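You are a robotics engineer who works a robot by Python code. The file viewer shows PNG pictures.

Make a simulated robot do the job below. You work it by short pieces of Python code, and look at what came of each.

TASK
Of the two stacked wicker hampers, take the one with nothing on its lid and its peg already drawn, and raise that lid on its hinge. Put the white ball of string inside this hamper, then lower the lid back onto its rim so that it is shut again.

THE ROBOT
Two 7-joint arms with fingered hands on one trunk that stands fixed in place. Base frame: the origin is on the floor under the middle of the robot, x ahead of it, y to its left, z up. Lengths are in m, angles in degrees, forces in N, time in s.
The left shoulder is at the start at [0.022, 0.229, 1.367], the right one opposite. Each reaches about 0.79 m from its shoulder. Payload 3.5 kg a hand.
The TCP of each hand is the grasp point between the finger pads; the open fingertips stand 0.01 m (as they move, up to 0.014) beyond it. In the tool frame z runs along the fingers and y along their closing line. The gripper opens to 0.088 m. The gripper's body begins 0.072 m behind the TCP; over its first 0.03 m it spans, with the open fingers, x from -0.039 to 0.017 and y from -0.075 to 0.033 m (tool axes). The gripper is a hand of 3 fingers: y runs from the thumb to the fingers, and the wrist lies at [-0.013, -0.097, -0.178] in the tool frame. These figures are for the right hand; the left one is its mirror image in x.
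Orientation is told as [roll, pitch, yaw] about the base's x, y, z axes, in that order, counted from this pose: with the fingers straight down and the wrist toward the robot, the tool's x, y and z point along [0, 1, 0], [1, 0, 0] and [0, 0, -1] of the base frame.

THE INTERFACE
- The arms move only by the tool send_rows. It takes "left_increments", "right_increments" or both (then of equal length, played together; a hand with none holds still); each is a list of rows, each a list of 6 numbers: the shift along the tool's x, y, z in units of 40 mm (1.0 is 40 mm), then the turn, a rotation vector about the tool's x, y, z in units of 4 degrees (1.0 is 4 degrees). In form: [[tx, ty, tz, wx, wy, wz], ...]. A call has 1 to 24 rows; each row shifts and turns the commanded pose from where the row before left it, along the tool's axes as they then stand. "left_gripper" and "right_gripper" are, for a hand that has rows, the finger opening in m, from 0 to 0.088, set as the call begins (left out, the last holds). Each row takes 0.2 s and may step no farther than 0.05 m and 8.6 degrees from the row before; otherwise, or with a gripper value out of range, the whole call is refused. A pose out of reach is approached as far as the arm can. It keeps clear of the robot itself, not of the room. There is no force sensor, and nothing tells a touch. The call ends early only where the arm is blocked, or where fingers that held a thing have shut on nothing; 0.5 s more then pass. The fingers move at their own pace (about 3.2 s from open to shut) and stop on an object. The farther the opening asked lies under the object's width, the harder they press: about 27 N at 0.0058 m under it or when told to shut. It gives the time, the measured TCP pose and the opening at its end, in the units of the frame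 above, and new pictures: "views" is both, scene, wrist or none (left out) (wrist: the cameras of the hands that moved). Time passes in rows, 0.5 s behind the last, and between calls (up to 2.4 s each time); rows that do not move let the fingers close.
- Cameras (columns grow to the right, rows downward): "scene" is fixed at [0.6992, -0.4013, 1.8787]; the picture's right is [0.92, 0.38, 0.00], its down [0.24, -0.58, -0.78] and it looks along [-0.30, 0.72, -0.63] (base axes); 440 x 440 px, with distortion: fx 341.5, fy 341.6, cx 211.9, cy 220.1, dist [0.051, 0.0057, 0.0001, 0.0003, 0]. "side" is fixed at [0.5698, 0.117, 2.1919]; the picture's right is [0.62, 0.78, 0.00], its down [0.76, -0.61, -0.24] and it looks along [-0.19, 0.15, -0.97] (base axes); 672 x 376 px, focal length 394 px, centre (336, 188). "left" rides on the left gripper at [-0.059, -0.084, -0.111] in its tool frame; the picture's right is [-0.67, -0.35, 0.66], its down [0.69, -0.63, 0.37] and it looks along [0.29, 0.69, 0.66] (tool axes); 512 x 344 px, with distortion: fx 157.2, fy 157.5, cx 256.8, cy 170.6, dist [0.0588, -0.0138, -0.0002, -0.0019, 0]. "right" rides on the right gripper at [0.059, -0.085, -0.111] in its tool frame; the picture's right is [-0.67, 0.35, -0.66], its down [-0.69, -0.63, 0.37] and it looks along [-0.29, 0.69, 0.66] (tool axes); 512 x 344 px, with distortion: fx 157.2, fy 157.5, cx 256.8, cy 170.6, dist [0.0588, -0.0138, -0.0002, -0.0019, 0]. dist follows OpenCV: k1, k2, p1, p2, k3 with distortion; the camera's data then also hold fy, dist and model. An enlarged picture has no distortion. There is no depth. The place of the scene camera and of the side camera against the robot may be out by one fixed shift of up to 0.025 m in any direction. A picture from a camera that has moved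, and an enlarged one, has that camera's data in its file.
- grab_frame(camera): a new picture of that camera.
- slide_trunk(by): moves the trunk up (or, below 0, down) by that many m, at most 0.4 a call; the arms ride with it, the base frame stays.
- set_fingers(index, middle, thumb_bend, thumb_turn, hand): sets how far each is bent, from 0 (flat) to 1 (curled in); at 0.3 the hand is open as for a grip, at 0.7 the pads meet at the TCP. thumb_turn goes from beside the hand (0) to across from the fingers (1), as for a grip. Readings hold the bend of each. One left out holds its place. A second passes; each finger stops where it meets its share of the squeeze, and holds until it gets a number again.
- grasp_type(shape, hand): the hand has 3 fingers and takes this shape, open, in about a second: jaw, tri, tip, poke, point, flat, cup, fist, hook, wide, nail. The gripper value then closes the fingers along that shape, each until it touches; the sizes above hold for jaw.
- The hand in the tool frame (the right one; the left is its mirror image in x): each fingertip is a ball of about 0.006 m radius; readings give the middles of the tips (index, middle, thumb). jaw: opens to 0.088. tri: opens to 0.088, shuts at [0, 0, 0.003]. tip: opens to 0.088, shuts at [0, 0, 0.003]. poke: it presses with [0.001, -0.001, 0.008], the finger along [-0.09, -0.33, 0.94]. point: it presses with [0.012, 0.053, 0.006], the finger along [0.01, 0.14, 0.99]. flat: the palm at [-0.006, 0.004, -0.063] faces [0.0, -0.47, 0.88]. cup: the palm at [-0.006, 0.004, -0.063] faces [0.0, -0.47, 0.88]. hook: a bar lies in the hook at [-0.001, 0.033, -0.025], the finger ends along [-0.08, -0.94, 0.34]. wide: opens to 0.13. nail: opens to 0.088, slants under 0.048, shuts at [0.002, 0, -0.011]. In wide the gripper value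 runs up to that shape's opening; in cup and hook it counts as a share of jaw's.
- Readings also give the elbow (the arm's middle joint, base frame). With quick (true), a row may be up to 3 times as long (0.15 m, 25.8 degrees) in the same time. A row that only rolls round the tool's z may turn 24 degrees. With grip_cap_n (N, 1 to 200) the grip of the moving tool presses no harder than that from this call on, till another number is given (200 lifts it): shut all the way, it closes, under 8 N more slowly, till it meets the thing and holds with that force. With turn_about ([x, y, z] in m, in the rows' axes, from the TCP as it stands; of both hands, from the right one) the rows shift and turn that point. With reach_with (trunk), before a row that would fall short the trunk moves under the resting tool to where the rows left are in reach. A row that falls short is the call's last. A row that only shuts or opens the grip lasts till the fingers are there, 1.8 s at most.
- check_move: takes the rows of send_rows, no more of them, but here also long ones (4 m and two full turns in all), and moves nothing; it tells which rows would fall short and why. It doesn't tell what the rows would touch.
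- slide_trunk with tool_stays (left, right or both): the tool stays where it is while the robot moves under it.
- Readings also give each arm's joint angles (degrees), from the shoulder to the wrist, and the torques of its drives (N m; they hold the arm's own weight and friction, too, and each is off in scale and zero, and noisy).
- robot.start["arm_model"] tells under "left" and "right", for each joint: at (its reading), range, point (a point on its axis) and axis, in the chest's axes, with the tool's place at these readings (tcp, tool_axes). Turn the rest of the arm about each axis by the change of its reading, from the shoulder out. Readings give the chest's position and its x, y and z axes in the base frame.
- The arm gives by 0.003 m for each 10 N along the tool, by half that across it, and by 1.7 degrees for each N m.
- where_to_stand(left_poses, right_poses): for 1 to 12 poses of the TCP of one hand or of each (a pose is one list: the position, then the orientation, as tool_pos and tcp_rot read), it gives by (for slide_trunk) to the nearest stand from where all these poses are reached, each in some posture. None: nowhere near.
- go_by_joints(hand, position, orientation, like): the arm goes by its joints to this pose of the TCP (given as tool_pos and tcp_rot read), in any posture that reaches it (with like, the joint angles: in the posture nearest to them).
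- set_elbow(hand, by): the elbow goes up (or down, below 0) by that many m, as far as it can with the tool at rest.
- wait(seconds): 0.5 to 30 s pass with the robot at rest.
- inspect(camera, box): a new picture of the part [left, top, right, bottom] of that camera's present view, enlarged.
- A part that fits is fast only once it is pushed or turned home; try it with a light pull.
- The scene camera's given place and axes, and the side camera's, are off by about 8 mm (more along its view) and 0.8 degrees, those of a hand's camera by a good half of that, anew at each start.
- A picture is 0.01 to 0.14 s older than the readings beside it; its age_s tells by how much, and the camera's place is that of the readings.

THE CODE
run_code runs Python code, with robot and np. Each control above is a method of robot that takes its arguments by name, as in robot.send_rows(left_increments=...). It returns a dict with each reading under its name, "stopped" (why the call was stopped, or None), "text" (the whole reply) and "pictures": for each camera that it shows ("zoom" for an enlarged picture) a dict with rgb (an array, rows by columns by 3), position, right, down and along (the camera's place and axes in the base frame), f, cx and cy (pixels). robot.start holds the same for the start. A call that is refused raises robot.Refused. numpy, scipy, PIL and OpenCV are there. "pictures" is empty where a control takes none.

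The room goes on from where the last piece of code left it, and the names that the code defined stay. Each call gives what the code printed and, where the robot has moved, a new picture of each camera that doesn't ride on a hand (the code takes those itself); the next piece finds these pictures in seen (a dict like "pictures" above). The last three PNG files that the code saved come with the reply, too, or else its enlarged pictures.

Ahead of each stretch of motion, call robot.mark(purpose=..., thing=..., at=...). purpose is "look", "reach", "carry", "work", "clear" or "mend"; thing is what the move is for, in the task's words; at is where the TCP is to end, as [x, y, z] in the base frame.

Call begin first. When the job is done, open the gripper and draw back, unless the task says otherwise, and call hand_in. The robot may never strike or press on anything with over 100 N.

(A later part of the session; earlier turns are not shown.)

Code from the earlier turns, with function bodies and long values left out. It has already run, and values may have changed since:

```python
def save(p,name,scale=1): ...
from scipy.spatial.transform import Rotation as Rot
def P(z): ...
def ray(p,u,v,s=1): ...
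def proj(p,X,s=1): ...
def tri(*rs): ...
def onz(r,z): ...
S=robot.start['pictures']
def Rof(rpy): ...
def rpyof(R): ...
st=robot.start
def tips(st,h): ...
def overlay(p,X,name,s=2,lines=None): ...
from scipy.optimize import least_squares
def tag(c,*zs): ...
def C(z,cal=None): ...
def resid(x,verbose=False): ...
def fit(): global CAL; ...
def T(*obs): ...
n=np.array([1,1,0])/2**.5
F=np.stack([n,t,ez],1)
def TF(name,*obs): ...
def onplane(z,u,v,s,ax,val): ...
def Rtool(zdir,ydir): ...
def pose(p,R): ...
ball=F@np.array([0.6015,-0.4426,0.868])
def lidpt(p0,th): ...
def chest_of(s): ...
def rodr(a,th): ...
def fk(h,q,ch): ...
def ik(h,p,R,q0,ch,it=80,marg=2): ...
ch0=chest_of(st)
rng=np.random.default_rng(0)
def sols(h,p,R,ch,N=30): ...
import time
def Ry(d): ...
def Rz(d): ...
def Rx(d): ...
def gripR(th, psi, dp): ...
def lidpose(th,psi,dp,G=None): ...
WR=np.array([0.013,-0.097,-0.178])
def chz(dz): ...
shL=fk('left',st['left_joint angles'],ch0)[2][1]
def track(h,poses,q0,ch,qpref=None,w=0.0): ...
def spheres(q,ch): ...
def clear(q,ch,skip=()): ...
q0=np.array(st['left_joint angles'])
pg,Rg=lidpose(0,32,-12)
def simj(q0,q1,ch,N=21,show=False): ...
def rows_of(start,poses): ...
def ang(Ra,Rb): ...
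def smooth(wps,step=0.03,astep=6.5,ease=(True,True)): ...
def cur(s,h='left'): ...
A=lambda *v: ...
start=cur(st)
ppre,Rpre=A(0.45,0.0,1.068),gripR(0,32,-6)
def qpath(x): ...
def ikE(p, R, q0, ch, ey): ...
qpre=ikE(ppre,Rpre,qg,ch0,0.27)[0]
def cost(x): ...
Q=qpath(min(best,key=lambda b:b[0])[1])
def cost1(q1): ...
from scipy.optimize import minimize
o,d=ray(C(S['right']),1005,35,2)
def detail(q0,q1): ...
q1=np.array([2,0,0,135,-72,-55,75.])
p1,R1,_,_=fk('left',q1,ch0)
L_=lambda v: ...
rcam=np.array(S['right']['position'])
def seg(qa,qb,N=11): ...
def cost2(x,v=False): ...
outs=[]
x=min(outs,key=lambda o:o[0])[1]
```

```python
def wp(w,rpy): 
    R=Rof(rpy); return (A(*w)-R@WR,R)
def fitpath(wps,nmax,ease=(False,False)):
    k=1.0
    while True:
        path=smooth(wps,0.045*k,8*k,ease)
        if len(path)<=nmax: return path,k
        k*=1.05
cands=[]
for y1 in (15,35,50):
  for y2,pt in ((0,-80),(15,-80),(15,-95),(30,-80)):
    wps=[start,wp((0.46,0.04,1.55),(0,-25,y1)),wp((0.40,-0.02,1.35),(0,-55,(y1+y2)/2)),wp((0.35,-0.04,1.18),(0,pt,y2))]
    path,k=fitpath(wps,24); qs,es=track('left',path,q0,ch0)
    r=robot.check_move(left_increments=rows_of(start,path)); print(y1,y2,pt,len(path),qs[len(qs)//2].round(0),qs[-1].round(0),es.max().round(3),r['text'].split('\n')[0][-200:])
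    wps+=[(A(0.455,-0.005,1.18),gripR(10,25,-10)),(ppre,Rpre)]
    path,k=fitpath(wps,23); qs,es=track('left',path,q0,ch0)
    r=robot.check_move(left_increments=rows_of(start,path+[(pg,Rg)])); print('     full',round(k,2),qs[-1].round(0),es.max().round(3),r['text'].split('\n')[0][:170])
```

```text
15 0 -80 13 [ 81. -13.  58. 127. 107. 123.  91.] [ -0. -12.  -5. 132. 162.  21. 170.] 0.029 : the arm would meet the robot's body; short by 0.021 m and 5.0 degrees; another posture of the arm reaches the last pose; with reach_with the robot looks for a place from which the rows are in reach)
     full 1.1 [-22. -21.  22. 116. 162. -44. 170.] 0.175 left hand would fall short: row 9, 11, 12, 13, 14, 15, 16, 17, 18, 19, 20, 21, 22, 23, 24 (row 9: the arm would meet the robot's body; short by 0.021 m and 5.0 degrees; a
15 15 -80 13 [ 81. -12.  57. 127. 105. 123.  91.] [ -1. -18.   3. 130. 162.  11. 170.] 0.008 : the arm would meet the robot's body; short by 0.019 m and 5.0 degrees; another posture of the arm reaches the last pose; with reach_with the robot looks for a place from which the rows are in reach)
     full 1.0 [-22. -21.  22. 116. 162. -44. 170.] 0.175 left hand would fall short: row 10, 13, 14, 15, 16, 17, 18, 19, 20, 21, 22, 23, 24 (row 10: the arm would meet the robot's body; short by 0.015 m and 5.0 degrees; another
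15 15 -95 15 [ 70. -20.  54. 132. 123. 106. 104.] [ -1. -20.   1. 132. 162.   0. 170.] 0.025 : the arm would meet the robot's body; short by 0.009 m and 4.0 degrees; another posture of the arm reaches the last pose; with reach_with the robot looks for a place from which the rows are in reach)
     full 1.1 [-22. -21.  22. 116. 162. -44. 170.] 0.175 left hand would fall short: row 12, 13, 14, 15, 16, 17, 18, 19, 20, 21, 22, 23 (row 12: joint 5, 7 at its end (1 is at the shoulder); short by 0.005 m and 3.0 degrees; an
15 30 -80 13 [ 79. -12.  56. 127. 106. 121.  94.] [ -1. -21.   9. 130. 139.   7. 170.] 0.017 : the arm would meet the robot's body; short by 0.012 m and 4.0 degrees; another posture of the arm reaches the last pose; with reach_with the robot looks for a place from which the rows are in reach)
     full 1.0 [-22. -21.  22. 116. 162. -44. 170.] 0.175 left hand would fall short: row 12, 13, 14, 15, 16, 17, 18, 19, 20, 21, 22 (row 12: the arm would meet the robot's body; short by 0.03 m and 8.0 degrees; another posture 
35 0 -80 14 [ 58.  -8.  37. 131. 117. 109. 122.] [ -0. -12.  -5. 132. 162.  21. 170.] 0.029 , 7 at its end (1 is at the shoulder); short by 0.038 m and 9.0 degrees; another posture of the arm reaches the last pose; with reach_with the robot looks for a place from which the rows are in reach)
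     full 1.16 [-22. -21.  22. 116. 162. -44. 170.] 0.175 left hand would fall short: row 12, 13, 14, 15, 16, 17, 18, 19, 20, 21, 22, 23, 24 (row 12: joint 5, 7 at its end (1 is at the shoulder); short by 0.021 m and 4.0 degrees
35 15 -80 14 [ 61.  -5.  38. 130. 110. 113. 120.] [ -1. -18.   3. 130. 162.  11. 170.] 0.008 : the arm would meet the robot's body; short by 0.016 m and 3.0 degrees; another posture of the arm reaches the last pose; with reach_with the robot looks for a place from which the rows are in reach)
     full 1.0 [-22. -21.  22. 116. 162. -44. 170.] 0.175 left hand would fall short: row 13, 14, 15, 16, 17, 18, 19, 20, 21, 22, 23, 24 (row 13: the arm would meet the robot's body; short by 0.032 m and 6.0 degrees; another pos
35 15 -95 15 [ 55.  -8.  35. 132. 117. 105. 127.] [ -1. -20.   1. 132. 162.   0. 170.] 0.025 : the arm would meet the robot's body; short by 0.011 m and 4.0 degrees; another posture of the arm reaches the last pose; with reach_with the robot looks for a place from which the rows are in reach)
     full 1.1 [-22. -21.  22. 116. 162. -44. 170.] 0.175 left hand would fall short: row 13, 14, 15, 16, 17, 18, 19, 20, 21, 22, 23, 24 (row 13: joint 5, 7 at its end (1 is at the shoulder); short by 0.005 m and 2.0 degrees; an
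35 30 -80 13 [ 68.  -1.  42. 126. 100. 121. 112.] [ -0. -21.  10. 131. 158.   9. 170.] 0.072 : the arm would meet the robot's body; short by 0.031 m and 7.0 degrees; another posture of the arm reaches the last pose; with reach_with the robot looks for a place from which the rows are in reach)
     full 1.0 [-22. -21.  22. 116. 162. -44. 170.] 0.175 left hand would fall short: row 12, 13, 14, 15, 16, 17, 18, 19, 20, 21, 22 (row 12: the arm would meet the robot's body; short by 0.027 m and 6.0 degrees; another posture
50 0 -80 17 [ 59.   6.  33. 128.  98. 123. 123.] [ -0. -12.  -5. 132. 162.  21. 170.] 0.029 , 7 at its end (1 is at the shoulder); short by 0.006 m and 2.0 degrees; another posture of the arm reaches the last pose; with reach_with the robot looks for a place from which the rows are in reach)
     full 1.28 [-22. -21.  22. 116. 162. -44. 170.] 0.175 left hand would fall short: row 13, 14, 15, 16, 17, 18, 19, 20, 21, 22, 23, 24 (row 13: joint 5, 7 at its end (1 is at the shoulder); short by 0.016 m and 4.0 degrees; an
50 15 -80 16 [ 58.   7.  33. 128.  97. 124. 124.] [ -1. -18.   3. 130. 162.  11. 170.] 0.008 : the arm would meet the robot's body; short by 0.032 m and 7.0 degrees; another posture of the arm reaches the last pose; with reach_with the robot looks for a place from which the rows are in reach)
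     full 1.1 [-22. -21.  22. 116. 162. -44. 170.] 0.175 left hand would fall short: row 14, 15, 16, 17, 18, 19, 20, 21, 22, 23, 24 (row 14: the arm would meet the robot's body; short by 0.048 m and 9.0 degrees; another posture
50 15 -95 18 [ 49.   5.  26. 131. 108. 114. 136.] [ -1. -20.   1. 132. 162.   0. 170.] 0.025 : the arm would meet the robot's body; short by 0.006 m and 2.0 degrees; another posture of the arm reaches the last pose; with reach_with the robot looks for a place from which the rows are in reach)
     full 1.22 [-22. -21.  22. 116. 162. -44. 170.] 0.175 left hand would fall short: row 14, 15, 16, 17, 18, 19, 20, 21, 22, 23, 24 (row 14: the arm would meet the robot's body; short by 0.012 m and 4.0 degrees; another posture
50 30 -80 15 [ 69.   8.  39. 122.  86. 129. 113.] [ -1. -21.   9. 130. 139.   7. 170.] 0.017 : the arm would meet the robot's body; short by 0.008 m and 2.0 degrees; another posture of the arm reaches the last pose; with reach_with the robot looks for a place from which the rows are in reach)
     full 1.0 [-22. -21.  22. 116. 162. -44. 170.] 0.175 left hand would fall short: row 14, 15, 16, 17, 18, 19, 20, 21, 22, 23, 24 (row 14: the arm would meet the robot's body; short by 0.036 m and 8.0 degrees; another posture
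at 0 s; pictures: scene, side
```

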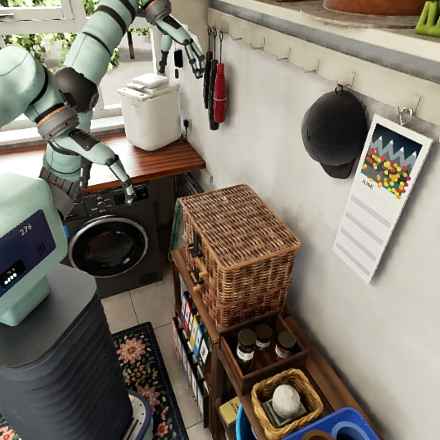

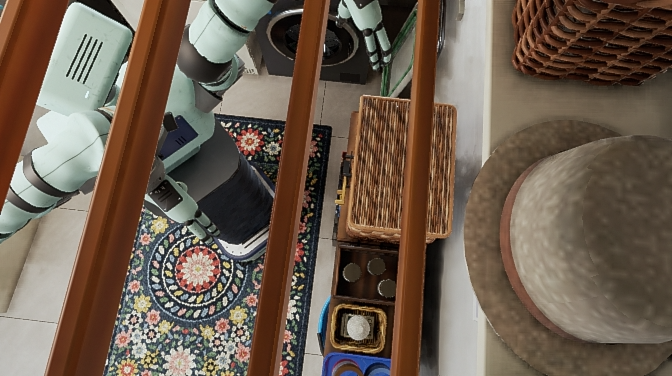

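```python
def res3(x,v=False):
    qa,qb=x[:7],x[7:]; s1,s2=seg(q0,qa),seg(qa,qb); h=lambda v:max(0,v)
    ab=np.vstack([s1['ps'],s2['ps']])@F; el=np.vstack([s1['el'],s2['el']]); wr=np.vstack([s1['wr'],s2['wr']])@F
    L=s1['L']+s2['L']+np.linalg.norm(ppre-s2['ps'][-1]); Aa=s1['A']+s2['A']+ang(s2['R'],Rpre)
    dc=np.linalg.norm(el-rcam,axis=1).min()
    pen=np.array([h(s1['dev']-0.13),h(s2['dev']-0.15),h(0.137-dc)*3,h(0.24-s1['el'][5,1]),h(0.26-s2['el'][:,1].min()),h(1.26-ab[:,2].min()),h(ab[:,0].max()-0.58),h(ab[-1,0]-0.49),h(qb[5]+65)/300,h(s1['sink']-0.02),h(s2['sink']-0.02),h(qa[3]-138)/100,h(qb[3]-137)/100,h(wr[:,0].max()-0.55),h((el@F)[:,0].max()-0.43),h(0.28-el[-1,1]),h(wr[-1,1]+0.02)])
    if v: print('L',round(L,2),'A',round(Aa),'dev',round(s1['dev'],3),round(s2['dev'],3),'cam',round(dc,3),pen.round(3))
    return L+Aa/300+2000*(pen**2).sum()+(np.linalg.norm(qa-q0)+np.linalg.norm(qb-qa)+np.linalg.norm(qpre-qb))/1500
outs=[]
for qa in ([95,20,108,127,-67,32,65],[55,20,75,135,-60,-10,90]):
    s_=minimize(res3,np.r_[qa,[-3,10,0,130,-90,-100,120]],method='BFGS',options=dict(maxiter=100,eps=0.01,gtol=1e-5)); x=s_.x; outs.append((s_.fun,x))
    print(round(s_.fun,3),x[:7].round(0),x[7:].round(0)); res3(x,True)
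x=min(outs,key=lambda o:o[0])[1]; detail(q0,x[:7]); detail(x[:7],x[7:])
```

```text
2.824 [112.  29.  90. 125. -79.  22.  62.] [  31.   10.   11.  136. -100. -103.  120.]
L 1.35 A 311 dev 0.129 0.124 cam 0.136 [0.    0.    0.002 0.004 0.    0.    0.    0.    0.    0.    0.    0.    0.    0.    0.007 0.002 0.   ]
3.897 [ 69.  21.  87. 137. -64. -20.  88.] [   2.   11.   -3.  131.  -92. -101.  120.]
L 1.29 A 323 dev 0.129 0.125 cam 0.13 [0.    0.    0.022 0.    0.    0.    0.    0.    0.    0.    0.    0.    0.    0.    0.011 0.    0.001]
[0.502 0.068 1.629] top 1.857 elbow [0.17 0.19 1.63] toR 0.101 (0.118, 'shelf', 10)
[0.508 0.12  1.589] top 1.833 elbow [0.18 0.2  1.62] toR 0.104 (0.122, 'shelf', 7)
[0.502 0.172 1.557] top 1.808 elbow [0.19 0.2  1.62] toR 0.105 (0.129, 'shelf', 6)
[0.485 0.223 1.535] top 1.782 elbow [0.2  0.21 1.61] toR 0.108 (0.121, 'shelf', 5)
[0.463 0.268 1.525] top 1.756 elbow [0.22 0.22 1.6 ] toR 0.112 (0.112, 'shelf', 5)
[0.439 0.308 1.526] top 1.731 elbow [0.23 0.22 1.59] toR 0.118 (0.109, 'shelf', 5)
[0.417 0.341 1.536] top 1.705 elbow [0.24 0.23 1.58] toR 0.125 (0.114, 'shelf', 5)
[0.401 0.368 1.552] top 1.68 elbow [0.25 0.24 1.57] toR 0.125 (0.124, 'shelf', 5)
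[0.392 0.389 1.569] top 1.656 elbow [0.26 0.24 1.56] toR 0.126 (0.139, 'shelf', 5)
[0.391 0.405 1.585] top 1.639 elbow [0.27 0.25 1.55] toR 0.128 (0.158, 'shelf', 5)
[0.397 0.419 1.596] top 1.644 elbow [0.27 0.26 1.54] toR 0.132 (0.178, 'shelf', 5)
[0.408 0.432 1.598] top 1.64 elbow [0.28 0.26 1.53] toR 0.136 (0.199, 'shelf', 5)
[0.42  0.445 1.591] top 1.63 elbow [0.29 0.27 1.51] toR 0.142 (0.219, 'shelf', 9)
[0.43  0.457 1.573] top 1.62 elbow [0.29 0.28 1.5 ] toR 0.149 (0.22, 'shelf', 9)
[0.435 0.469 1.545] top 1.604 elbow [0.3  0.28 1.49] toR 0.157 (0.232, 'shelf', 12)
[0.435 0.469 1.545] top 1.604 elbow [0.3  0.28 1.49] toR 0.157 (0.232, 'shelf', 12)
[0.438 0.458 1.568] top 1.619 elbow [0.31 0.29 1.46] toR 0.162 (0.222, 'shelf', 9)
[0.442 0.441 1.587] top 1.632 elbow [0.32 0.29 1.43] toR 0.17 (0.209, 'shelf', 9)
[0.448 0.421 1.601] top 1.642 elbow [0.33 0.29 1.4 ] toR 0.182 (0.199, 'shelf', 9)
[0.453 0.397 1.61 ] top 1.648 elbow [0.33 0.29 1.37] toR 0.197 (0.173, 'hampers', 1)
[0.459 0.371 1.613] top 1.65 elbow [0.33 0.29 1.34] toR 0.215 (0.144, 'hampers', 1)
[0.464 0.344 1.611] top 1.647 elbow [0.33 0.29 1.31] toR 0.234 (0.117, 'hampers', 1)
[0.468 0.316 1.603] top 1.638 elbow [0.32 0.29 1.28] toR 0.252 (0.092, 'plate', 1)
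[0.47  0.289 1.59 ] top 1.626 elbow [0.31 0.29 1.25] toR 0.253 (0.071, 'plate', 1)
[0.47  0.263 1.571] top 1.608 elbow [0.3  0.29 1.22] toR 0.246 (0.057, 'plate', 1)
[0.467 0.239 1.548] top 1.586 elbow [0.28 0.29 1.19] toR 0.232 (0.054, 'plate', 1)
[0.461 0.217 1.521] top 1.561 elbow [0.27 0.29 1.16] toR 0.215 (0.062, 'plate', 1)
[0.451 0.198 1.492] top 1.533 elbow [0.25 0.29 1.14] toR 0.203 (0.062, 'hasps', 1)
[0.437 0.182 1.461] top 1.503 elbow [0.22 0.28 1.11] toR 0.197 (0.071, 'hasps', 1)
[0.419 0.17  1.429] top 1.473 elbow [0.2  0.28 1.09] toR 0.196 (0.089, 'hasps', 1)
at 0 s; pictures: none, as the robot has not moved
```

```python
Qs=Q.copy(); PS=[fk('left',q,ch0)[:2] for q in Qs]
import itertools
ok=[]
for qm in ([79,14,101,132,-70,13,76],[70,25,80,130,-60,0,70],[60,30,60,130,-50,0,70]):
  for qn in ([9,15,25,136,-90,-72,120],[30,20,30,132,-75,-70,85],[45,15,30,130,-60,-80,50]):
    for mid in ((A(0.46,0.02,1.25),gripR(25,38,-12)),):
        wps=[start,PS[8],fk('left',qm,ch0)[:2],fk('left',qn,ch0)[:2],mid,(ppre,Rpre)]
        path,k=fitpath(wps,23); qs,es=track('left',path,q0,ch0)
        r=robot.check_move(left_increments=rows_of(start,path+[(pg,Rg)])); print(qm,qn,round(k,2),qs[-1].round(0),es.max().round(3),r['text'].split('\n')[0][:170])
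chb=(ch0[0]+[0.07,0,-0.4],ch0[1])
qq,_=ik('left',*lidpose(98,32,-12),[97,31,50,42,-37,-109,12],ch0)
Rb=Rof([0,-15,25])
p1_=smooth([lidpose(98,32,-12),(A(0.66,0.0,1.47),Rof([0,-15,50])),(A(0.56,-0.33,1.36),Rb)])
qs,es=track('left',p1_,qq,ch0);print(qs[::3].round(0),es.max())
qs2,es=track('left',[(ball+[0,0,0.1],Rb),(ball,Rb)],qs[-1],chb);print(qs2.round(0),es)
p2_=smooth([(A(0.56,-0.38,1.3),Rb),(A(0.66,0.0,1.27),Rof([0,0,25])),(A(0.66,0.0,1.06),Rof([0,0,25]))])
qs3,es=track('left',p2_,qs2[-1],ch0);print(qs3[::3].round(0),es.max(),fk('left',qs3[-1],ch0)[2][3]@F)
```

```text
[79, 14, 101, 132, -70, 13, 76] [9, 15, 25, 136, -90, -72, 120] 1.89 [  60.  -21.  145.   61. -133.  162.  -88.] 0.156 left hand would fall short: row 16, 17, 18, 19, 20, 21, 22, 23 (row 16: the arm would meet the robot's body; short by 0.045 m and 16.0 degrees; another posture of the arm
[79, 14, 101, 132, -70, 13, 76] [30, 20, 30, 132, -75, -70, 85] 1.89 [  60.  -21.  145.   61. -133.  162.  -88.] 0.156 left hand would fall short: row 15, 16, 17, 18, 19, 20, 21, 22, 23 (row 15: the arm would meet the robot's body; short by 0.027 m and 5.0 degrees; another posture of the 
[79, 14, 101, 132, -70, 13, 76] [45, 15, 30, 130, -60, -80, 50] 1.98 [  60.  -21.  145.   61. -133.  162.  -88.] 0.153 left hand would fall short: row 15, 17, 18, 19, 20, 21, 22, 23 (row 15: the arm would meet the robot's body; short by 0.01 m and 2.0 degrees; another posture of the arm r
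[70, 25, 80, 130, -60, 0, 70] [9, 15, 25, 136, -90, -72, 120] 1.89 [  60.  -21.  145.   61. -133.  162.  -88.] 0.158 left hand would fall short: row 16, 17, 18, 19, 20, 21, 22, 23, 24 (row 16: the arm would meet the robot's body; short by 0.008 m and 1.0 degrees; another posture of the 
[70, 25, 80, 130, -60, 0, 70] [30, 20, 30, 132, -75, -70, 85] 1.89 [  60.  -21.  145.   61. -133.  162.  -88.] 0.157 left hand would fall short: row 16, 17 (row 16: the arm would meet the robot's body; short by 0.061 m and 12.0 degrees; another posture of the arm reaches the last pose; 
[70, 25, 80, 130, -60, 0, 70] [45, 15, 30, 130, -60, -80, 50] 1.98 [  60.  -21.  145.   61. -133.  162.  -88.] 0.154 left hand would fall short: row 16, 17, 18, 19, 20, 21, 22, 23, 24 (row 16: the arm would meet the robot's body; short by 0.022 m and 5.0 degrees; another posture of the 
[60, 30, 60, 130, -50, 0, 70] [9, 15, 25, 136, -90, -72, 120] 1.98 [  60.  -21.  145.   61. -133.  162.  -88.] 0.145 left hand would fall short: row 17, 18, 19, 20, 21, 22, 23, 24 (row 17: the arm would meet the robot's body; short by 0.044 m and 13.0 degrees; another posture of the arm
[60, 30, 60, 130, -50, 0, 70] [30, 20, 30, 132, -75, -70, 85] 2.08 [  60.  -21.  145.   61. -133.  162.  -88.] 0.146 left hand would fall short: row 15, 17 (row 15: the arm would meet the robot's body; short by 0.028 m and 6.0 degrees; another posture of the arm reaches the last pose; w
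[60, 30, 60, 130, -50, 0, 70] [45, 15, 30, 130, -60, -80, 50] 2.18 [  60.  -21.  145.   61. -133.  162.  -88.] 0.148 left hand would fall short: row 15, 16, 17, 18, 19, 20, 21, 22, 23 (row 15: the arm would meet the robot's body; short by 0.056 m and 17.0 degrees; another posture of the
[[  94.   25.   51.   56.  -35. -111.    9.]
 [  95.   16.   55.   78.  -33. -115.   12.]
 [  97.    4.   58.   97.  -31. -116.   17.]
 [  96.   -8.   56.  104.  -30. -115.   21.]
 [  94.  -17.   54.   99.  -30. -113.   24.]
 [  92.  -20.   53.   89.  -31. -107.   29.]
 [  90.  -20.   51.   76.  -31. -100.   34.]] 0.00023126715495557046
[[ 97. -14.  51.  50. -35. -94.  49.]
 [ 82. -21.  45.  60. -35. -87.  46.]] [0. 0.]
[[  84.  -20.   47.   65.  -32.  -91.   42.]
 [  80.  -21.   50.   83.  -27.  -98.   29.]
 [  80.  -18.   55.   95.  -20. -106.   17.]
 [  81.  -12.   62.  103.  -13. -115.    8.]
 [  82.   -3.   69.  105.   -8. -123.    0.]
 [  76.    0.   74.  105.   -4. -123.   -5.]
 [  65.   -5.   76.  106.    1. -113.   -8.]
 [  55.   -8.   76.  103.    4. -102.  -11.]] 0.0001674440180020218 [ 0.3164 -0.0529  1.1537]
at 0 s; pictures: scene, side
```

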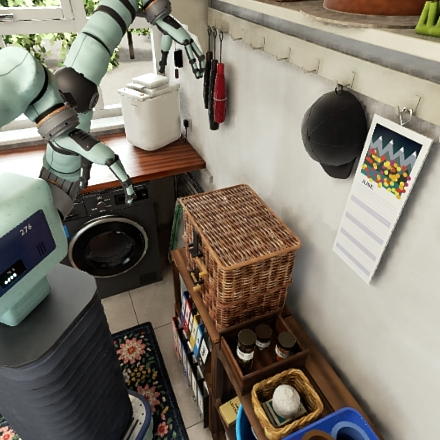

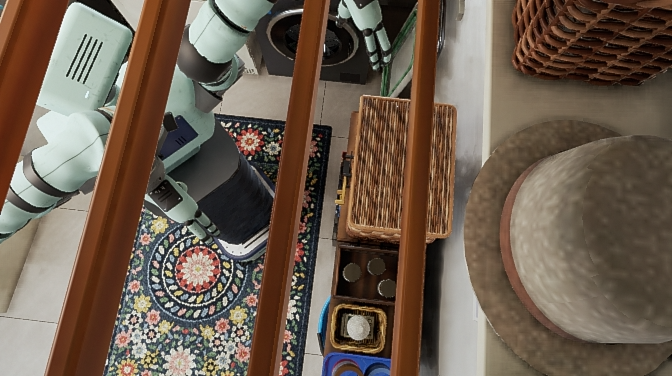

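```python
def res4(x,v=False):
    qa,qb=x[:7],x[7:]; s1,s2=seg(q0,qa),seg(qa,qb); h=lambda v:np.maximum(0,np.atleast_1d(v))
    ps=np.vstack([s1['ps'],s2['ps'][1:]]); ab=ps@F; el=np.vstack([s1['el'],s2['el']]); wr=np.vstack([s1['wr'],s2['wr']])@F
    dc=np.linalg.norm(el-rcam,axis=1)
    pen=np.concatenate([h(s1['dev']-0.15),h(s2['dev']-0.15),h(0.135-dc)*3,h(0.26-s2['el'][:,1]),h(1.27-ab[:,2]),h(ab[:,0]-0.58),h(ab[-1,0]-0.48),h(qb[5]+65)/300,h(s1['sink']-0.025),h(s2['sink']-0.025),h(qa[3]-138)/100,h(qb[3]-137)/100,h(wr[:,0]-0.55),h((el@F)[:,0]-0.43),h(0.28-el[-1,1]),h(wr[-1,1]+0.0)])
    if v: print('L',round(s1['L']+s2['L']+np.linalg.norm(ppre-ps[-1]),2),'A',round(s1['A']+s2['A']+ang(s2['R'],Rpre)),'dev',round(s1['dev'],3),round(s2['dev'],3),'cam',dc.min().round(3),pen.max().round(3))
    return np.concatenate([np.diff(ps,axis=0).ravel()/0.04,(ppre-ps[-1])/0.04/2.5,[s1['A']/7/3.2,s2['A']/7/3.2,ang(s2['R'],Rpre)/7/2.5],(qa-q0)/30/3.2,(qb-qa)/30/3.2,(qpre-qb)/30/2.5,pen/0.003])
sol=least_squares(res4,np.r_[[90,28,90,130,-70,15,70],[0,10,0,132,-92,-100,120]].astype(float),diff_step=1e-4,x_scale=10,max_nfev=200); x=sol.x; print(x[:7].round(0),x[7:].round(0)); res4(x,True)
detail(q0,x[:7]); detail(x[:7],x[7:])
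```

```text
[121.  26. 106. 111. -63.  61.  51.] [ 33.  10.  17. 137. -96. -65.  91.]
L 1.32 A 288 dev 0.101 0.151 cam 0.135 0.001
[0.502 0.068 1.629] top 1.857 elbow [0.17 0.19 1.63] toR 0.101 (0.118, 'shelf', 10)
[0.509 0.101 1.594] top 1.836 elbow [0.18 0.2  1.63] toR 0.103 (0.121, 'shelf', 7)
[0.509 0.136 1.564] top 1.814 elbow [0.19 0.2  1.62] toR 0.104 (0.125, 'shelf', 7)
[0.503 0.17  1.539] top 1.791 elbow [0.2  0.21 1.61] toR 0.105 (0.116, 'shelf', 5)
[0.493 0.204 1.52 ] top 1.767 elbow [0.21 0.21 1.61] toR 0.107 (0.102, 'shelf', 5)
[0.481 0.236 1.508] top 1.743 elbow [0.22 0.21 1.6 ] toR 0.111 (0.093, 'shelf', 5)
[0.468 0.266 1.501] top 1.718 elbow [0.23 0.22 1.59] toR 0.115 (0.09, 'shelf', 5)
[0.456 0.293 1.501] top 1.693 elbow [0.24 0.22 1.58] toR 0.12 (0.094, 'shelf', 5)
[0.446 0.317 1.505] top 1.668 elbow [0.24 0.23 1.57] toR 0.121 (0.104, 'shelf', 5)
[0.44  0.337 1.511] top 1.643 elbow [0.25 0.23 1.57] toR 0.12 (0.119, 'shelf', 5)
[0.439 0.355 1.519] top 1.619 elbow [0.26 0.24 1.56] toR 0.121 (0.137, 'shelf', 5)
[0.443 0.371 1.526] top 1.608 elbow [0.27 0.24 1.55] toR 0.122 (0.157, 'shelf', 5)
[0.451 0.384 1.531] top 1.601 elbow [0.27 0.25 1.54] toR 0.125 (0.178, 'shelf', 5)
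[0.462 0.396 1.531] top 1.593 elbow [0.28 0.25 1.53] toR 0.128 (0.2, 'shelf', 5)
[0.476 0.406 1.526] top 1.583 elbow [0.29 0.26 1.52] toR 0.132 (0.208, 'shelf', 12)
[0.476 0.406 1.526] top 1.583 elbow [0.29 0.26 1.52] toR 0.132 (0.208, 'shelf', 12)
[0.478 0.409 1.56 ] top 1.596 elbow [0.3  0.26 1.49] toR 0.134 (0.191, 'shelf', 9)
[0.481 0.402 1.592] top 1.615 elbow [0.31 0.27 1.46] toR 0.142 (0.171, 'shelf', 9)
[0.486 0.389 1.619] top 1.635 elbow [0.32 0.27 1.43] toR 0.154 (0.154, 'shelf', 9)
[0.493 0.369 1.639] top 1.653 elbow [0.33 0.27 1.4 ] toR 0.169 (0.141, 'shelf', 9)
[0.5   0.345 1.653] top 1.673 elbow [0.33 0.27 1.37] toR 0.188 (0.132, 'shelf', 9)
[0.507 0.318 1.66 ] top 1.686 elbow [0.33 0.28 1.33] toR 0.208 (0.126, 'shelf', 9)
[0.513 0.289 1.66 ] top 1.69 elbow [0.33 0.28 1.3 ] toR 0.231 (0.114, 'hampers', 1)
[0.517 0.261 1.653] top 1.687 elbow [0.32 0.28 1.27] toR 0.252 (0.09, 'plate', 1)
[0.519 0.233 1.639] top 1.677 elbow [0.31 0.28 1.24] toR 0.262 (0.07, 'plate', 1)
[0.518 0.208 1.62 ] top 1.66 elbow [0.3  0.28 1.21] toR 0.257 (0.058, 'plate', 1)
[0.514 0.185 1.596] top 1.638 elbow [0.28 0.28 1.18] toR 0.244 (0.059, 'plate', 1)
[0.506 0.166 1.567] top 1.611 elbow [0.26 0.28 1.15] toR 0.226 (0.062, 'hasps', 1)
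[0.495 0.151 1.536] top 1.581 elbow [0.23 0.28 1.12] toR 0.214 (0.066, 'hasps', 1)
[0.48  0.14  1.502] top 1.549 elbow [0.21 0.28 1.1 ] toR 0.207 (0.08, 'hasps', 1)
at 0 s; pictures: none, as the robot has not moved
```

```python
for q1 in ([33,17,65,138,-29,-50,102],[45,28,60,135,-35,-45,85],[50,32,55,134,-40,-45,75],[40,30,45,135,-45,-45,80],[50,35,55,132,-30,-40,70],[35,32,35,135,-45,-45,75],[25,30,25,135,-50,-45,75],[15,25,10,135,-60,-45,75]):
    q1=np.array(q1,float); s1=seg(q0,q1,21); p,R,pts,_=fk('left',q1,ch0)
    tail=smooth([(p,R),(A(0.46,0.02,1.25),gripR(25,38,-12)),(ppre,Rpre)],0.045,8,(False,False)); qs,es=track('left',tail,q1,ch0)
    print(q1,(p@F).round(2),'wr',(pts[5]@F).round(2),'L',round(s1['L'],2),'A',round(s1['A']),round(ang(R,Rpre)),'pdev',round(s1['dev'],3),simj(q0,q1,ch0)[:3],'cam',np.linalg.norm(s1['el']-rcam,axis=1).min().round(3),len(tail),qs[-1].round(0),es.max().round(3),qs[:,1].min().round(0))
```

```text
[ 33.  17.  65. 138. -29. -50. 102.] [0.57 0.33 1.46] wr [0.44 0.21 1.36] L 0.6 A 252 88 pdev 0.167 (np.float64(0.127), (0.042, 'plate', 1), np.float64(0.0)) cam 0.129 19 [  -9.  -12.   -4.   87. -111. -109.  141.] 0.053 -21.0
[ 45.  28.  60. 135. -35. -45.  85.] [0.53 0.33 1.57] wr [0.44 0.2  1.44] L 0.6 A 246 78 pdev 0.197 (np.float64(0.111), (0.025, 'plate', 1), np.float64(0.048)) cam 0.133 18 [  -9.  -12.   -4.   87. -112. -109.  141.] 0.067 -21.0
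[ 50.  32.  55. 134. -40. -45.  75.] [0.51 0.32 1.61] wr [0.43 0.19 1.47] L 0.63 A 248 69 pdev 0.21 (np.float64(0.107), (0.028, 'hampers', 1), np.float64(0.078)) cam 0.134 17 [  -9.  -12.   -4.   87. -112. -109.  141.] 0.057 -21.0
[ 40.  30.  45. 135. -45. -45.  80.] [0.53 0.24 1.6 ] wr [0.44 0.14 1.45] L 0.69 A 259 61 pdev 0.228 (np.float64(0.162), (0.025, 'plate', 1), np.float64(0.066)) cam 0.133 16 [  -9.  -12.   -4.   87. -112. -109.  141.] 0.035 -21.0
[ 50.  35.  55. 132. -30. -40.  70.] [0.52 0.3  1.64] wr [0.44 0.2  1.48] L 0.63 A 243 70 pdev 0.225 (np.float64(0.119), (0.027, 'hampers', 1), np.float64(0.105)) cam 0.134 17 [  -9.  -12.   -4.   87. -112. -109.  141.] 0.081 -21.0
[ 35.  32.  35. 135. -45. -45.  75.] [0.54 0.16 1.6 ] wr [0.44 0.1  1.44] L 0.77 A 266 52 pdev 0.256 (np.float64(0.224), (0.027, 'plate', 1), np.float64(0.061)) cam 0.133 15 [ -64.  124.   16.  142.   40. -162.  170.] 0.307 29.0
[ 25.  30.  25. 135. -50. -45.  75.] [0.57 0.09 1.54] wr [0.44 0.07 1.38] L 0.85 A 278 44 pdev 0.272 (np.float64(0.267), (0.026, 'plate', 1), np.float64(0.0)) cam 0.132 13 [  -9.  -13.   -3.   87. -113. -109.  141.] 0.022 -21.0
[ 15.  25.  10. 135. -60. -45.  75.] [ 0.56 -0.    1.45] wr [0.42 0.02 1.31] L 0.97 A 290 40 pdev 0.289 (np.float64(0.243), (0.032, 'plate', 1), np.float64(0.0)) cam 0.131 12 [  -9.  -13.   -3.   87. -113. -109.  141.] 0.01 -21.0
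at 0 s; pictures: none, as the robot has not moved
```

```python
for qa in ([121,26,106,111,-63,61,51],[100,25,105,124,-65,38,60],[85,23,98,130,-66,18,72],[70,22,90,134,-66,0,82],[55,22,80,136,-60,-18,92]):
  for qb in ([3,10,3,133,-92,-98,115],[-4,8,-2,128,-92,-104,122],[8,10,2,136,-88,-88,95]):
    qa=np.array(qa,float);qb=np.array(qb,float); s1,s2=seg(q0,qa,21),seg(qa,qb,21)
    print(qa,qb,(s1['ps'][-1]@F).round(2),(s2['ps'][-1]@F).round(2),'L',round(s1['L']+s2['L']+np.linalg.norm(ppre-s2['ps'][-1]),2),'pdev',round(s1['dev'],2),round(s2['dev'],2),'sink',round(s1['sink'],3),round(s2['sink'],3),simj(qa,qb,ch0)[:2],'cam',np.linalg.norm(s1['el']-rcam,axis=1).min().round(3))
```

```text
[121.  26. 106. 111. -63.  61.  51.] [  3.  10.   3. 133. -92. -98. 115.] [0.48 0.41 1.52] [0.48 0.14 1.33] L 1.33 pdev 0.1 0.21 sink 0.024 0.0 (np.float64(0.196), (0.046, 'plate', 1)) cam 0.135
[121.  26. 106. 111. -63.  61.  51.] [  -4.    8.   -2.  128.  -92. -104.  122.] [0.48 0.41 1.52] [0.47 0.12 1.28] L 1.37 pdev 0.1 0.24 sink 0.024 0.0 (np.float64(0.224), (0.048, 'plate', 1)) cam 0.135
[121.  26. 106. 111. -63.  61.  51.] [  8.  10.   2. 136. -88. -88.  95.] [0.48 0.41 1.52] [0.49 0.12 1.36] L 1.34 pdev 0.1 0.21 sink 0.024 0.0 (np.float64(0.195), (0.048, 'plate', 1)) cam 0.135
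[100.  25. 105. 124. -65.  38.  60.] [  3.  10.   3. 133. -92. -98. 115.] [0.46 0.43 1.48] [0.48 0.14 1.33] L 1.31 pdev 0.11 0.18 sink 0.0 0.0 (np.float64(0.173), (0.042, 'plate', 1)) cam 0.132
[100.  25. 105. 124. -65.  38.  60.] [  -4.    8.   -2.  128.  -92. -104.  122.] [0.46 0.43 1.48] [0.47 0.12 1.28] L 1.33 pdev 0.11 0.21 sink 0.0 0.0 (np.float64(0.198), (0.043, 'plate', 1)) cam 0.132
[100.  25. 105. 124. -65.  38.  60.] [  8.  10.   2. 136. -88. -88.  95.] [0.46 0.43 1.48] [0.49 0.12 1.36] L 1.33 pdev 0.11 0.18 sink 0.0 0.0 (np.float64(0.174), (0.043, 'plate', 1)) cam 0.132
[ 85.  23.  98. 130. -66.  18.  72.] [  3.  10.   3. 133. -92. -98. 115.] [0.45 0.44 1.48] [0.48 0.14 1.33] L 1.28 pdev 0.12 0.15 sink 0.0 0.0 (np.float64(0.146), (0.041, 'plate', 1)) cam 0.131
[ 85.  23.  98. 130. -66.  18.  72.] [  -4.    8.   -2.  128.  -92. -104.  122.] [0.45 0.44 1.48] [0.47 0.12 1.28] L 1.3 pdev 0.12 0.18 sink 0.0 0.0 (np.float64(0.17), (0.041, 'plate', 1)) cam 0.131
[ 85.  23.  98. 130. -66.  18.  72.] [  8.  10.   2. 136. -88. -88.  95.] [0.45 0.44 1.48] [0.49 0.12 1.36] L 1.3 pdev 0.12 0.15 sink 0.0 0.0 (np.float64(0.145), (0.041, 'plate', 1)) cam 0.131
[ 70.  22.  90. 134. -66.   0.  82.] [  3.  10.   3. 133. -92. -98. 115.] [0.45 0.44 1.5 ] [0.48 0.14 1.33] L 1.26 pdev 0.13 0.12 sink 0.0 0.0 (np.float64(0.12), (0.037, 'plate', 1)) cam 0.13
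[ 70.  22.  90. 134. -66.   0.  82.] [  -4.    8.   -2.  128.  -92. -104.  122.] [0.45 0.44 1.5 ] [0.47 0.12 1.28] L 1.27 pdev 0.13 0.15 sink 0.0 0.0 (np.float64(0.143), (0.037, 'plate', 1)) cam 0.13
[ 70.  22.  90. 134. -66.   0.  82.] [  8.  10.   2. 136. -88. -88.  95.] [0.45 0.44 1.5 ] [0.49 0.12 1.36] L 1.28 pdev 0.13 0.12 sink 0.0 0.0 (np.float64(0.118), (0.038, 'plate', 1)) cam 0.13
[ 55.  22.  80. 136. -60. -18.  92.] [  3.  10.   3. 133. -92. -98. 115.] [0.46 0.41 1.51] [0.48 0.14 1.33] L 1.23 pdev 0.15 0.1 sink 0.012 0.0 (np.float64(0.096), (0.031, 'plate', 1)) cam 0.13
[ 55.  22.  80. 136. -60. -18.  92.] [  -4.    8.   -2.  128.  -92. -104.  122.] [0.46 0.41 1.51] [0.47 0.12 1.28] L 1.24 pdev 0.15 0.12 sink 0.012 0.0 (np.float64(0.117), (0.031, 'plate', 1)) cam 0.13
[ 55.  22.  80. 136. -60. -18.  92.] [  8.  10.   2. 136. -88. -88.  95.] [0.46 0.41 1.51] [0.49 0.12 1.36] L 1.24 pdev 0.15 0.09 sink 0.012 0.0 (np.float64(0.091), (0.031, 'plate', 1)) cam 0.13
at 0 s; pictures: none, as the robot has not moved
```

```python
robot.mark(purpose='reach',thing='hasp on the lid of the upper hamper',at=L_(pg))
try:
  for q1 in ([88,25,98,129,-66,21,70],[1,8,0,132,-92,-96,113]):
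    p1,R1,_,_=fk('left',np.array(q1,float),ch0)
    s=robot.go_by_joints(hand='left',position=L_(p1),orientation=L_(rpyof(R1)),like=L_(q1)); print(s['time'],s['stopped'],s['left_joint angles'],np.array(s['left_tool_pos'])@F)
    if s['stopped'] or np.abs(np.array(s['left_joint angles'])-q1).max()>25: break
  print(s['text'])
except robot.Refused as e: print('refused',e)
```

```text
refused it found no way there; nothing moved
at 0 s; pictures: scene, side
```

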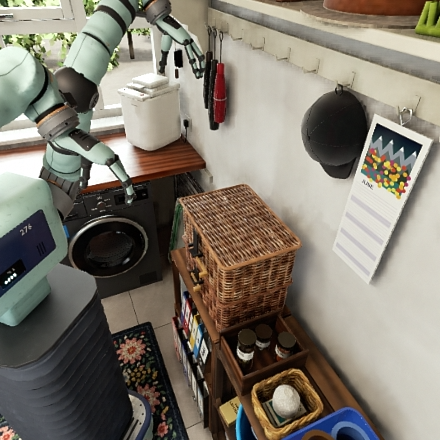

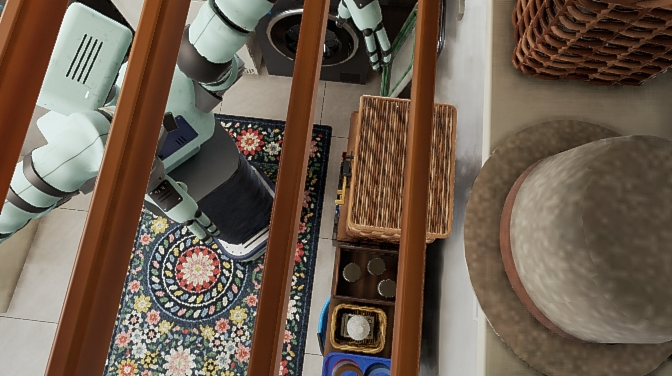

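```python
import re
good=[];t0=time.time()
base=np.array([65,27,70,130,-55,0,70, 30,20,30,132,-75,-70,85.])
sig=np.array([12,6,12,3,12,8,12, 10,7,10,3,12,12,15.])
tried=0
while time.time()-t0<45:
    x=base+sig*rng.standard_normal(14); x[3]=min(x[3],136); x[10]=min(x[10],136)
    wps=[start,PS[8],fk('left',x[:7],ch0)[:2],fk('left',x[7:],ch0)[:2],(A(0.48,0.03,1.30),gripR(28,35,-12)),(ppre,Rpre)]
    path,k=fitpath(wps,23)
    wd=min(np.linalg.norm(p+R@WR-shL) for p,R in path); ab=np.array([p@F for p,R in path])
    if wd<0.245 or ab[:,0].max()>0.6: continue
    tried+=1
    tx=robot.check_move(left_increments=rows_of(start,path+[(pg,Rg)]))['text'].split('\n')[0]
    Lp=np.linalg.norm(np.diff(ab,axis=0),axis=1).sum()
    if 'short' not in tx or 'would fall short' not in tx: good.append((k,Lp,x,wps)); print('OK',round(k,2),round(Lp,2),x.round(0),round(wd,3),tx[:80])
    elif tried<8: print(round(wd,3),tx[:140])
print(tried,len(good))
```

```text
0.25 left hand would fall short: row 17, 18, 19, 20, 21, 22, 23, 24 (row 17: the arm would meet the robot's body; short by 0.044 m and 15.0 degre
0.25 left hand would fall short: row 16, 17, 18, 19, 20, 21, 22, 23, 24 (row 16: the arm would meet the robot's body; short by 0.029 m and 9.0 de
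0.252 left hand would fall short: row 16, 17, 20 (row 16: the arm would meet the robot's body; short by 0.047 m and 10.0 degrees; another posture 
0.249 left hand would fall short: row 15, 16, 20 (row 15: the arm would meet the robot's body; short by 0.037 m and 8.0 degrees; another posture o
0.246 left hand would fall short: row 17, 18, 19, 20, 21, 22, 23, 24 (row 17: the arm would meet the robot's body; short by 0.04 m and 11.0 degree
0.252 left hand would fall short: row 17, 18, 19, 20, 21, 22, 23, 24 (row 17: the arm would meet the robot's body; short by 0.035 m and 10.0 degre
0.253 left hand would fall short: row 15, 18, 20 (row 15: the arm would meet the robot's body; short by 0.042 m and 7.0 degrees; another posture o
28 0
at 0 s; pictures: scene, side
```

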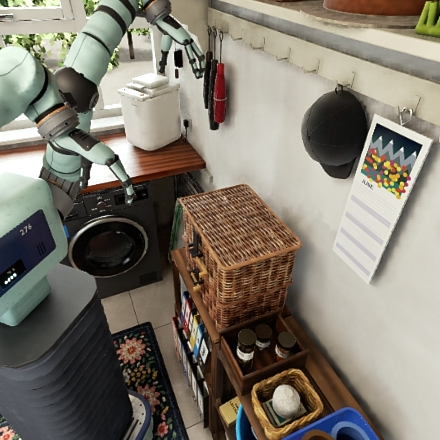

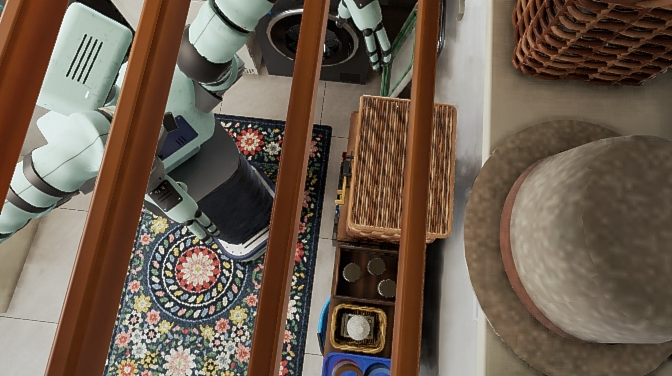

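```python
r=robot.where_to_stand(left_poses=[pose(*lidpose(th,32,-12)) for th in (0,10,20,30,38,45,52,60,70,80,90,100)]); print(r['text'])
cmd=start
def go(path,check=True,**kw):
    global cmd,s
    for i in range(0,len(path),24):
        rows=rows_of(cmd,path[i:i+24])
        if check:
            tx=robot.check_move(left_increments=rows)['text'].split('\n')[0]
            if 'would fall short' in tx: print('NOT SENT',tx); return False
        s=robot.send_rows(left_increments=rows,**kw); cmd=path[i:i+24][-1]; kw.pop('left_gripper',None)
        p,R=cur(s); print('t',s['time'],'stop',s['stopped'],'abz',p@F,'err',(p-cmd[0])@F,round(ang(R,cmd[1]),2),'w',s['left_gripper_width'],'q',s['left_joint angles'],'tq',s['left_joint torques'])
        if s['stopped']: print(s['text']); return False
    return True
pa=fk('left',[88,25,98,129,-66,21,70],ch0)[:2]
path=smooth([start,PS[7],pa],0.045,8.4); print(len(path),[ (p@F).round(2) for p,R in path[::4]])
print(robot.check_move(left_increments=rows_of(start,path[:24]))['text'])
qs,es=track('left',path,q0,ch0);print(qs[::3].round(0),qs[-1].round(0),min(clear(q,ch0) for q in qs))
```

```text
by: None
22 [array([0.5 , 0.08, 1.62]), array([0.5 , 0.16, 1.55]), array([0.49, 0.24, 1.49]), array([0.48, 0.32, 1.48]), array([0.46, 0.39, 1.48]), array([0.44, 0.44, 1.49])]
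every row is in reach
left fingertips at the last pose, as now bent (base frame): [[-0.052, 0.613, 1.492], [-0.054, 0.62, 1.48], [0.043, 0.642, 1.494]]
[[ 152.   22.   90.   68.   10.  146.   56.]
 [ 156.   29.  106.   68.  -15.  143.   45.]
 [ 155.   34.  114.   72.  -35.  138.   34.]
 [ 149.   34.  118.   80.  -47.  126.   27.]
 [ 144.   33.  119.   90.  -56.  110.   26.]
 [ 139.   31.  119.  104.  -67.   91.   34.]
 [ 130.   31.  115.  119.  -84.   71.   53.]
 [ 120.   34.  111.  128. -105.   62.   75.]] [ 120.   34.  111.  128. -105.   62.   75.] (0.05, 'shelf', 5)
at 0 s; pictures: scene, side
```

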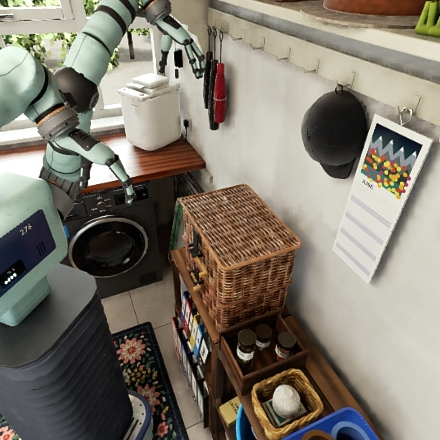

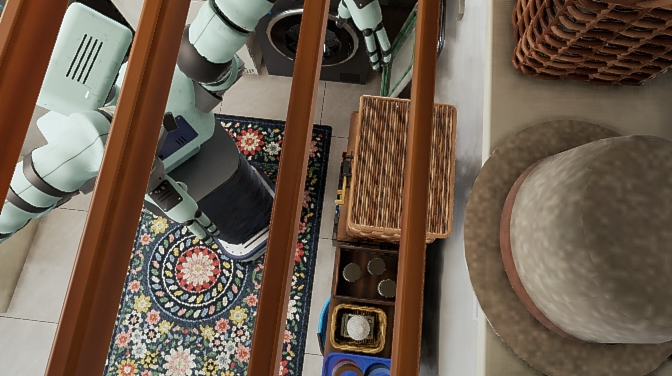

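```python
ths=(0,10,20,30,38,45,52,60,70,80,90,95,100)
for psi,dp in ((32,-12),(38,-12),(28,-18)):
    print(psi,dp,[(th,robot.where_to_stand(left_poses=[pose(*lidpose(th,psi,dp))])['by']) for th in ths])
```

```text
32 -12 [(0, -0.1), (10, 0.0), (20, 0.0), (30, 0.0), (38, 0.0), (45, 0.0), (52, 0.0), (60, 0.0), (70, 0.0), (80, 0.0), (90, 0.0), (95, 0.0), (100, None)]
38 -12 [(0, -0.1), (10, 0.0), (20, 0.0), (30, 0.0), (38, 0.0), (45, 0.0), (52, 0.0), (60, 0.0), (70, 0.0), (80, 0.0), (90, 0.0), (95, 0.0), (100, None)]
28 -18 [(0, -0.1), (10, 0.0), (20, 0.0), (30, 0.0), (38, 0.0), (45, 0.0), (52, 0.0), (60, 0.0), (70, 0.0), (80, 0.0), (90, 0.0), (95, 0.0), (100, 0.0)]
at 0 s; pictures: scene, side
```

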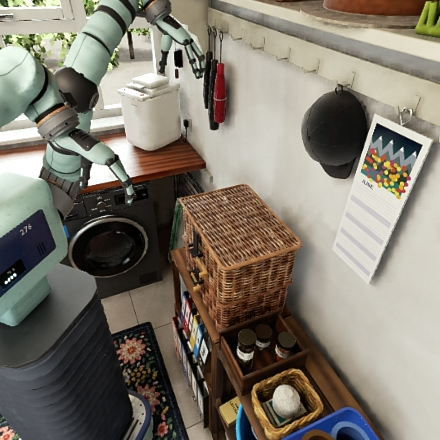

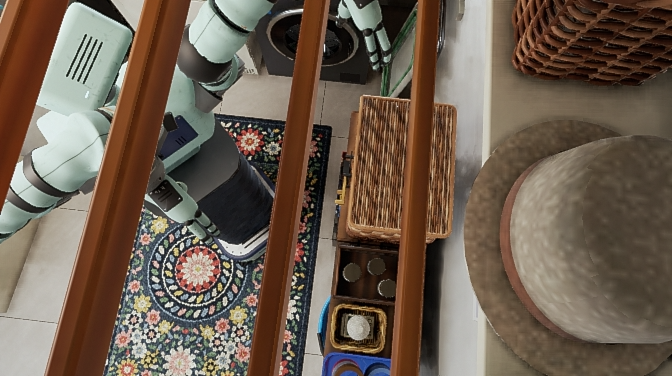

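```python
qb=np.array([1,8,0,132,-92,-96,113.])
for name,pa in (('A',fk('left',[88,25,98,129,-66,21,70],ch0)[:2]),('12',PS[12]),('13',PS[13]),('14',PS[14]),('15',PS[15]),('B',fk('left',[55,22,80,134,-60,-18,92],ch0)[:2]),('C',fk('left',[70,14,100,130,-60,20,80],ch0)[:2]),('D',fk('left',[45,14,80,132,-55,-5,95],ch0)[:2])):
    path=smooth([start,PS[8],pa],0.045,8.4); qs,es=track('left',path,q0,ch0); s2=seg(qs[-1],qb,21)
    print(name,len(path),(pa[0]@F).round(2),qs[-1].round(0),es.max().round(3),'L2',round(s2['L'],2),'A2',round(s2['A']),'pdev',round(s2['dev'],3),simj(qs[-1],qb,ch0)[:3],min(clear(q,ch0) for q in qs),np.linalg.norm(s2['el']-rcam,axis=1).min().round(3))
```

```text
A 22 [0.44 0.45 1.49] [ 119.   33.  111.  128. -104.   60.   75.] 0.0 L2 0.65 A2 69 pdev 0.22 (np.float64(0.196), (0.039, 'plate', 1), np.float64(0.0)) (0.047, 'shelf', 5) 0.249
12 21 [0.49 0.4  1.43] [128.  35. 127. 120. -93.  76.  60.] 0.0 L2 0.68 A2 79 pdev 0.247 (np.float64(0.206), (0.04, 'plate', 1), np.float64(0.0)) (0.046, 'shelf', 5) 0.224
13 23 [0.49 0.41 1.44] [ 122.   33.  125.  126. -103.   70.   69.] 0.0 L2 0.65 A2 68 pdev 0.234 (np.float64(0.196), (0.04, 'plate', 1), np.float64(0.0)) (0.047, 'shelf', 5) 0.237
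14 24 [0.49 0.41 1.44] [ 118.   31.  122.  131. -113.   67.   74.] 0.0 L2 0.63 A2 63 pdev 0.223 (np.float64(0.185), (0.041, 'plate', 1), np.float64(0.0)) (0.049, 'shelf', 5) 0.244
15 25 [0.5  0.39 1.45] [ 117.   27.  121.  135. -119.   66.   72.] 0.0 L2 0.6 A2 59 pdev 0.214 (np.float64(0.17), (0.045, 'plate', 1), np.float64(0.0)) (0.051, 'shelf', 5) 0.237
B 24 [0.48 0.41 1.51] [ 116.   28.  110.  134. -123.   62.   87.] 0.0 L2 0.59 A2 65 pdev 0.2 (np.float64(0.163), (0.045, 'plate', 1), np.float64(0.0)) (0.05, 'shelf', 5) 0.24
C 24 [0.49 0.4  1.46] [ 108.   30.  122.  129. -110.   71.   86.] 0.0 L2 0.59 A2 63 pdev 0.21 (np.float64(0.173), (0.039, 'plate', 1), np.float64(0.0)) (0.05, 'shelf', 5) 0.288
D 26 [0.52 0.36 1.49] [ 104.   24.  117.  131. -124.   73.   96.] 0.0 L2 0.53 A2 64 pdev 0.187 (np.float64(0.136), (0.045, 'plate', 1), np.float64(0.0)) (0.053, 'shelf', 5) 0.292
at 0 s; pictures: none, as the robot has not moved
```

```python
pa=fk('left',[55,20,80,133,-60,-15,92],ch0)[:2]
path=smooth([start,(PS[8][0]-0.02*n,PS[8][1]),pa],0.045,8.5,(True,False)); print(len(path))
robot.mark(purpose='reach',thing='hasp on the lid of the upper hamper',at=L_(pg))
if go(path,left_gripper=0.04):
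    qa=np.array(s['left_joint angles']); sj=simj(qa,qb,ch0); print(sj)
    if sj[0]<0.19 and sj[1][0]>0.025:
        p1,R1,_,_=fk('left',qb,ch0)
        try:
            s=robot.go_by_joints(hand='left',position=L_(p1),orientation=L_(rpyof(R1)),like=L_(qb)); cmd=(p1,R1)
        except robot.Refused as e: print('refused',e)
    print(s['text'])
```

```text
23
t 5.8 stop None abz [0.4911 0.4018 1.5104] err [-0.0016  0.0004 -0.0002] 0.14 w 0.0388 q [106.7, 24.1, 107.9, 133.9, -120.0, 53.0, 95.5] tq [7.61, 1.63, -5.24, -0.92, 0.13, 0.3, -0.02]
(np.float64(0.147), (0.047, 'plate', 1), np.float64(0.0), np.float64(0.543))
refused it found no way there; nothing moved
time: 5.8
left_tool_pos: [0.0631, 0.6314, 1.5104]
left_tcp_rot: [-123.8, -8.7, -178.2]
left_gripper_width: 0.0388
left_shape: jaw
left_bend: [0.52, 0.52, 0.53, 1.0]
left_fingertips: [[-0.0056, 0.0257, 0.0028], [0.0089, 0.0259, 0.0039], [0.0002, -0.026, 0.0027]]
left_joint angles: [106.7, 24.1, 107.9, 133.9, -120.0, 53.0, 95.5]
left_joint torques: [7.61, 1.63, -5.24, -0.92, 0.13, 0.3, -0.02]
left_elbow: [0.3146, 0.2723, 1.4467]
right_tool_pos: [0.3425, 0.0281, 1.5295]
right_tcp_rot: [0.0, 0.1, 0.0]
right_gripper_width: 0.0878
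right_shape: jaw
right_bend: [0.3, 0.3, 0.3, 0.97]
right_fingertips: [[0.0044, 0.0488, 0.0022], [-0.0087, 0.0507, 0.0033], [-0.0002, -0.0504, 0.0017]]
right_joint angles: [144.8, 42.0, -80.3, 85.5, -109.3, 116.6, -143.2]
right_joint torques: [7.71, 5.09, 3.2, -2.9, -0.29, -0.19, 0.09]
right_elbow: [0.1851, -0.2531, 1.619]
left joints allow a turn about the tool's z of: [220.0, -80.0]
trunk travel left (down, up): [-0.405, 0.05]
chest position: [-0.0251, 0.0016, 1.3349]
chest axes: [[1.0, 0.0, -0.0093], [0.0, 1.0, -0.0013], [0.0093, 0.0013, 1.0]]
at 6 s; pictures: scene, side
```

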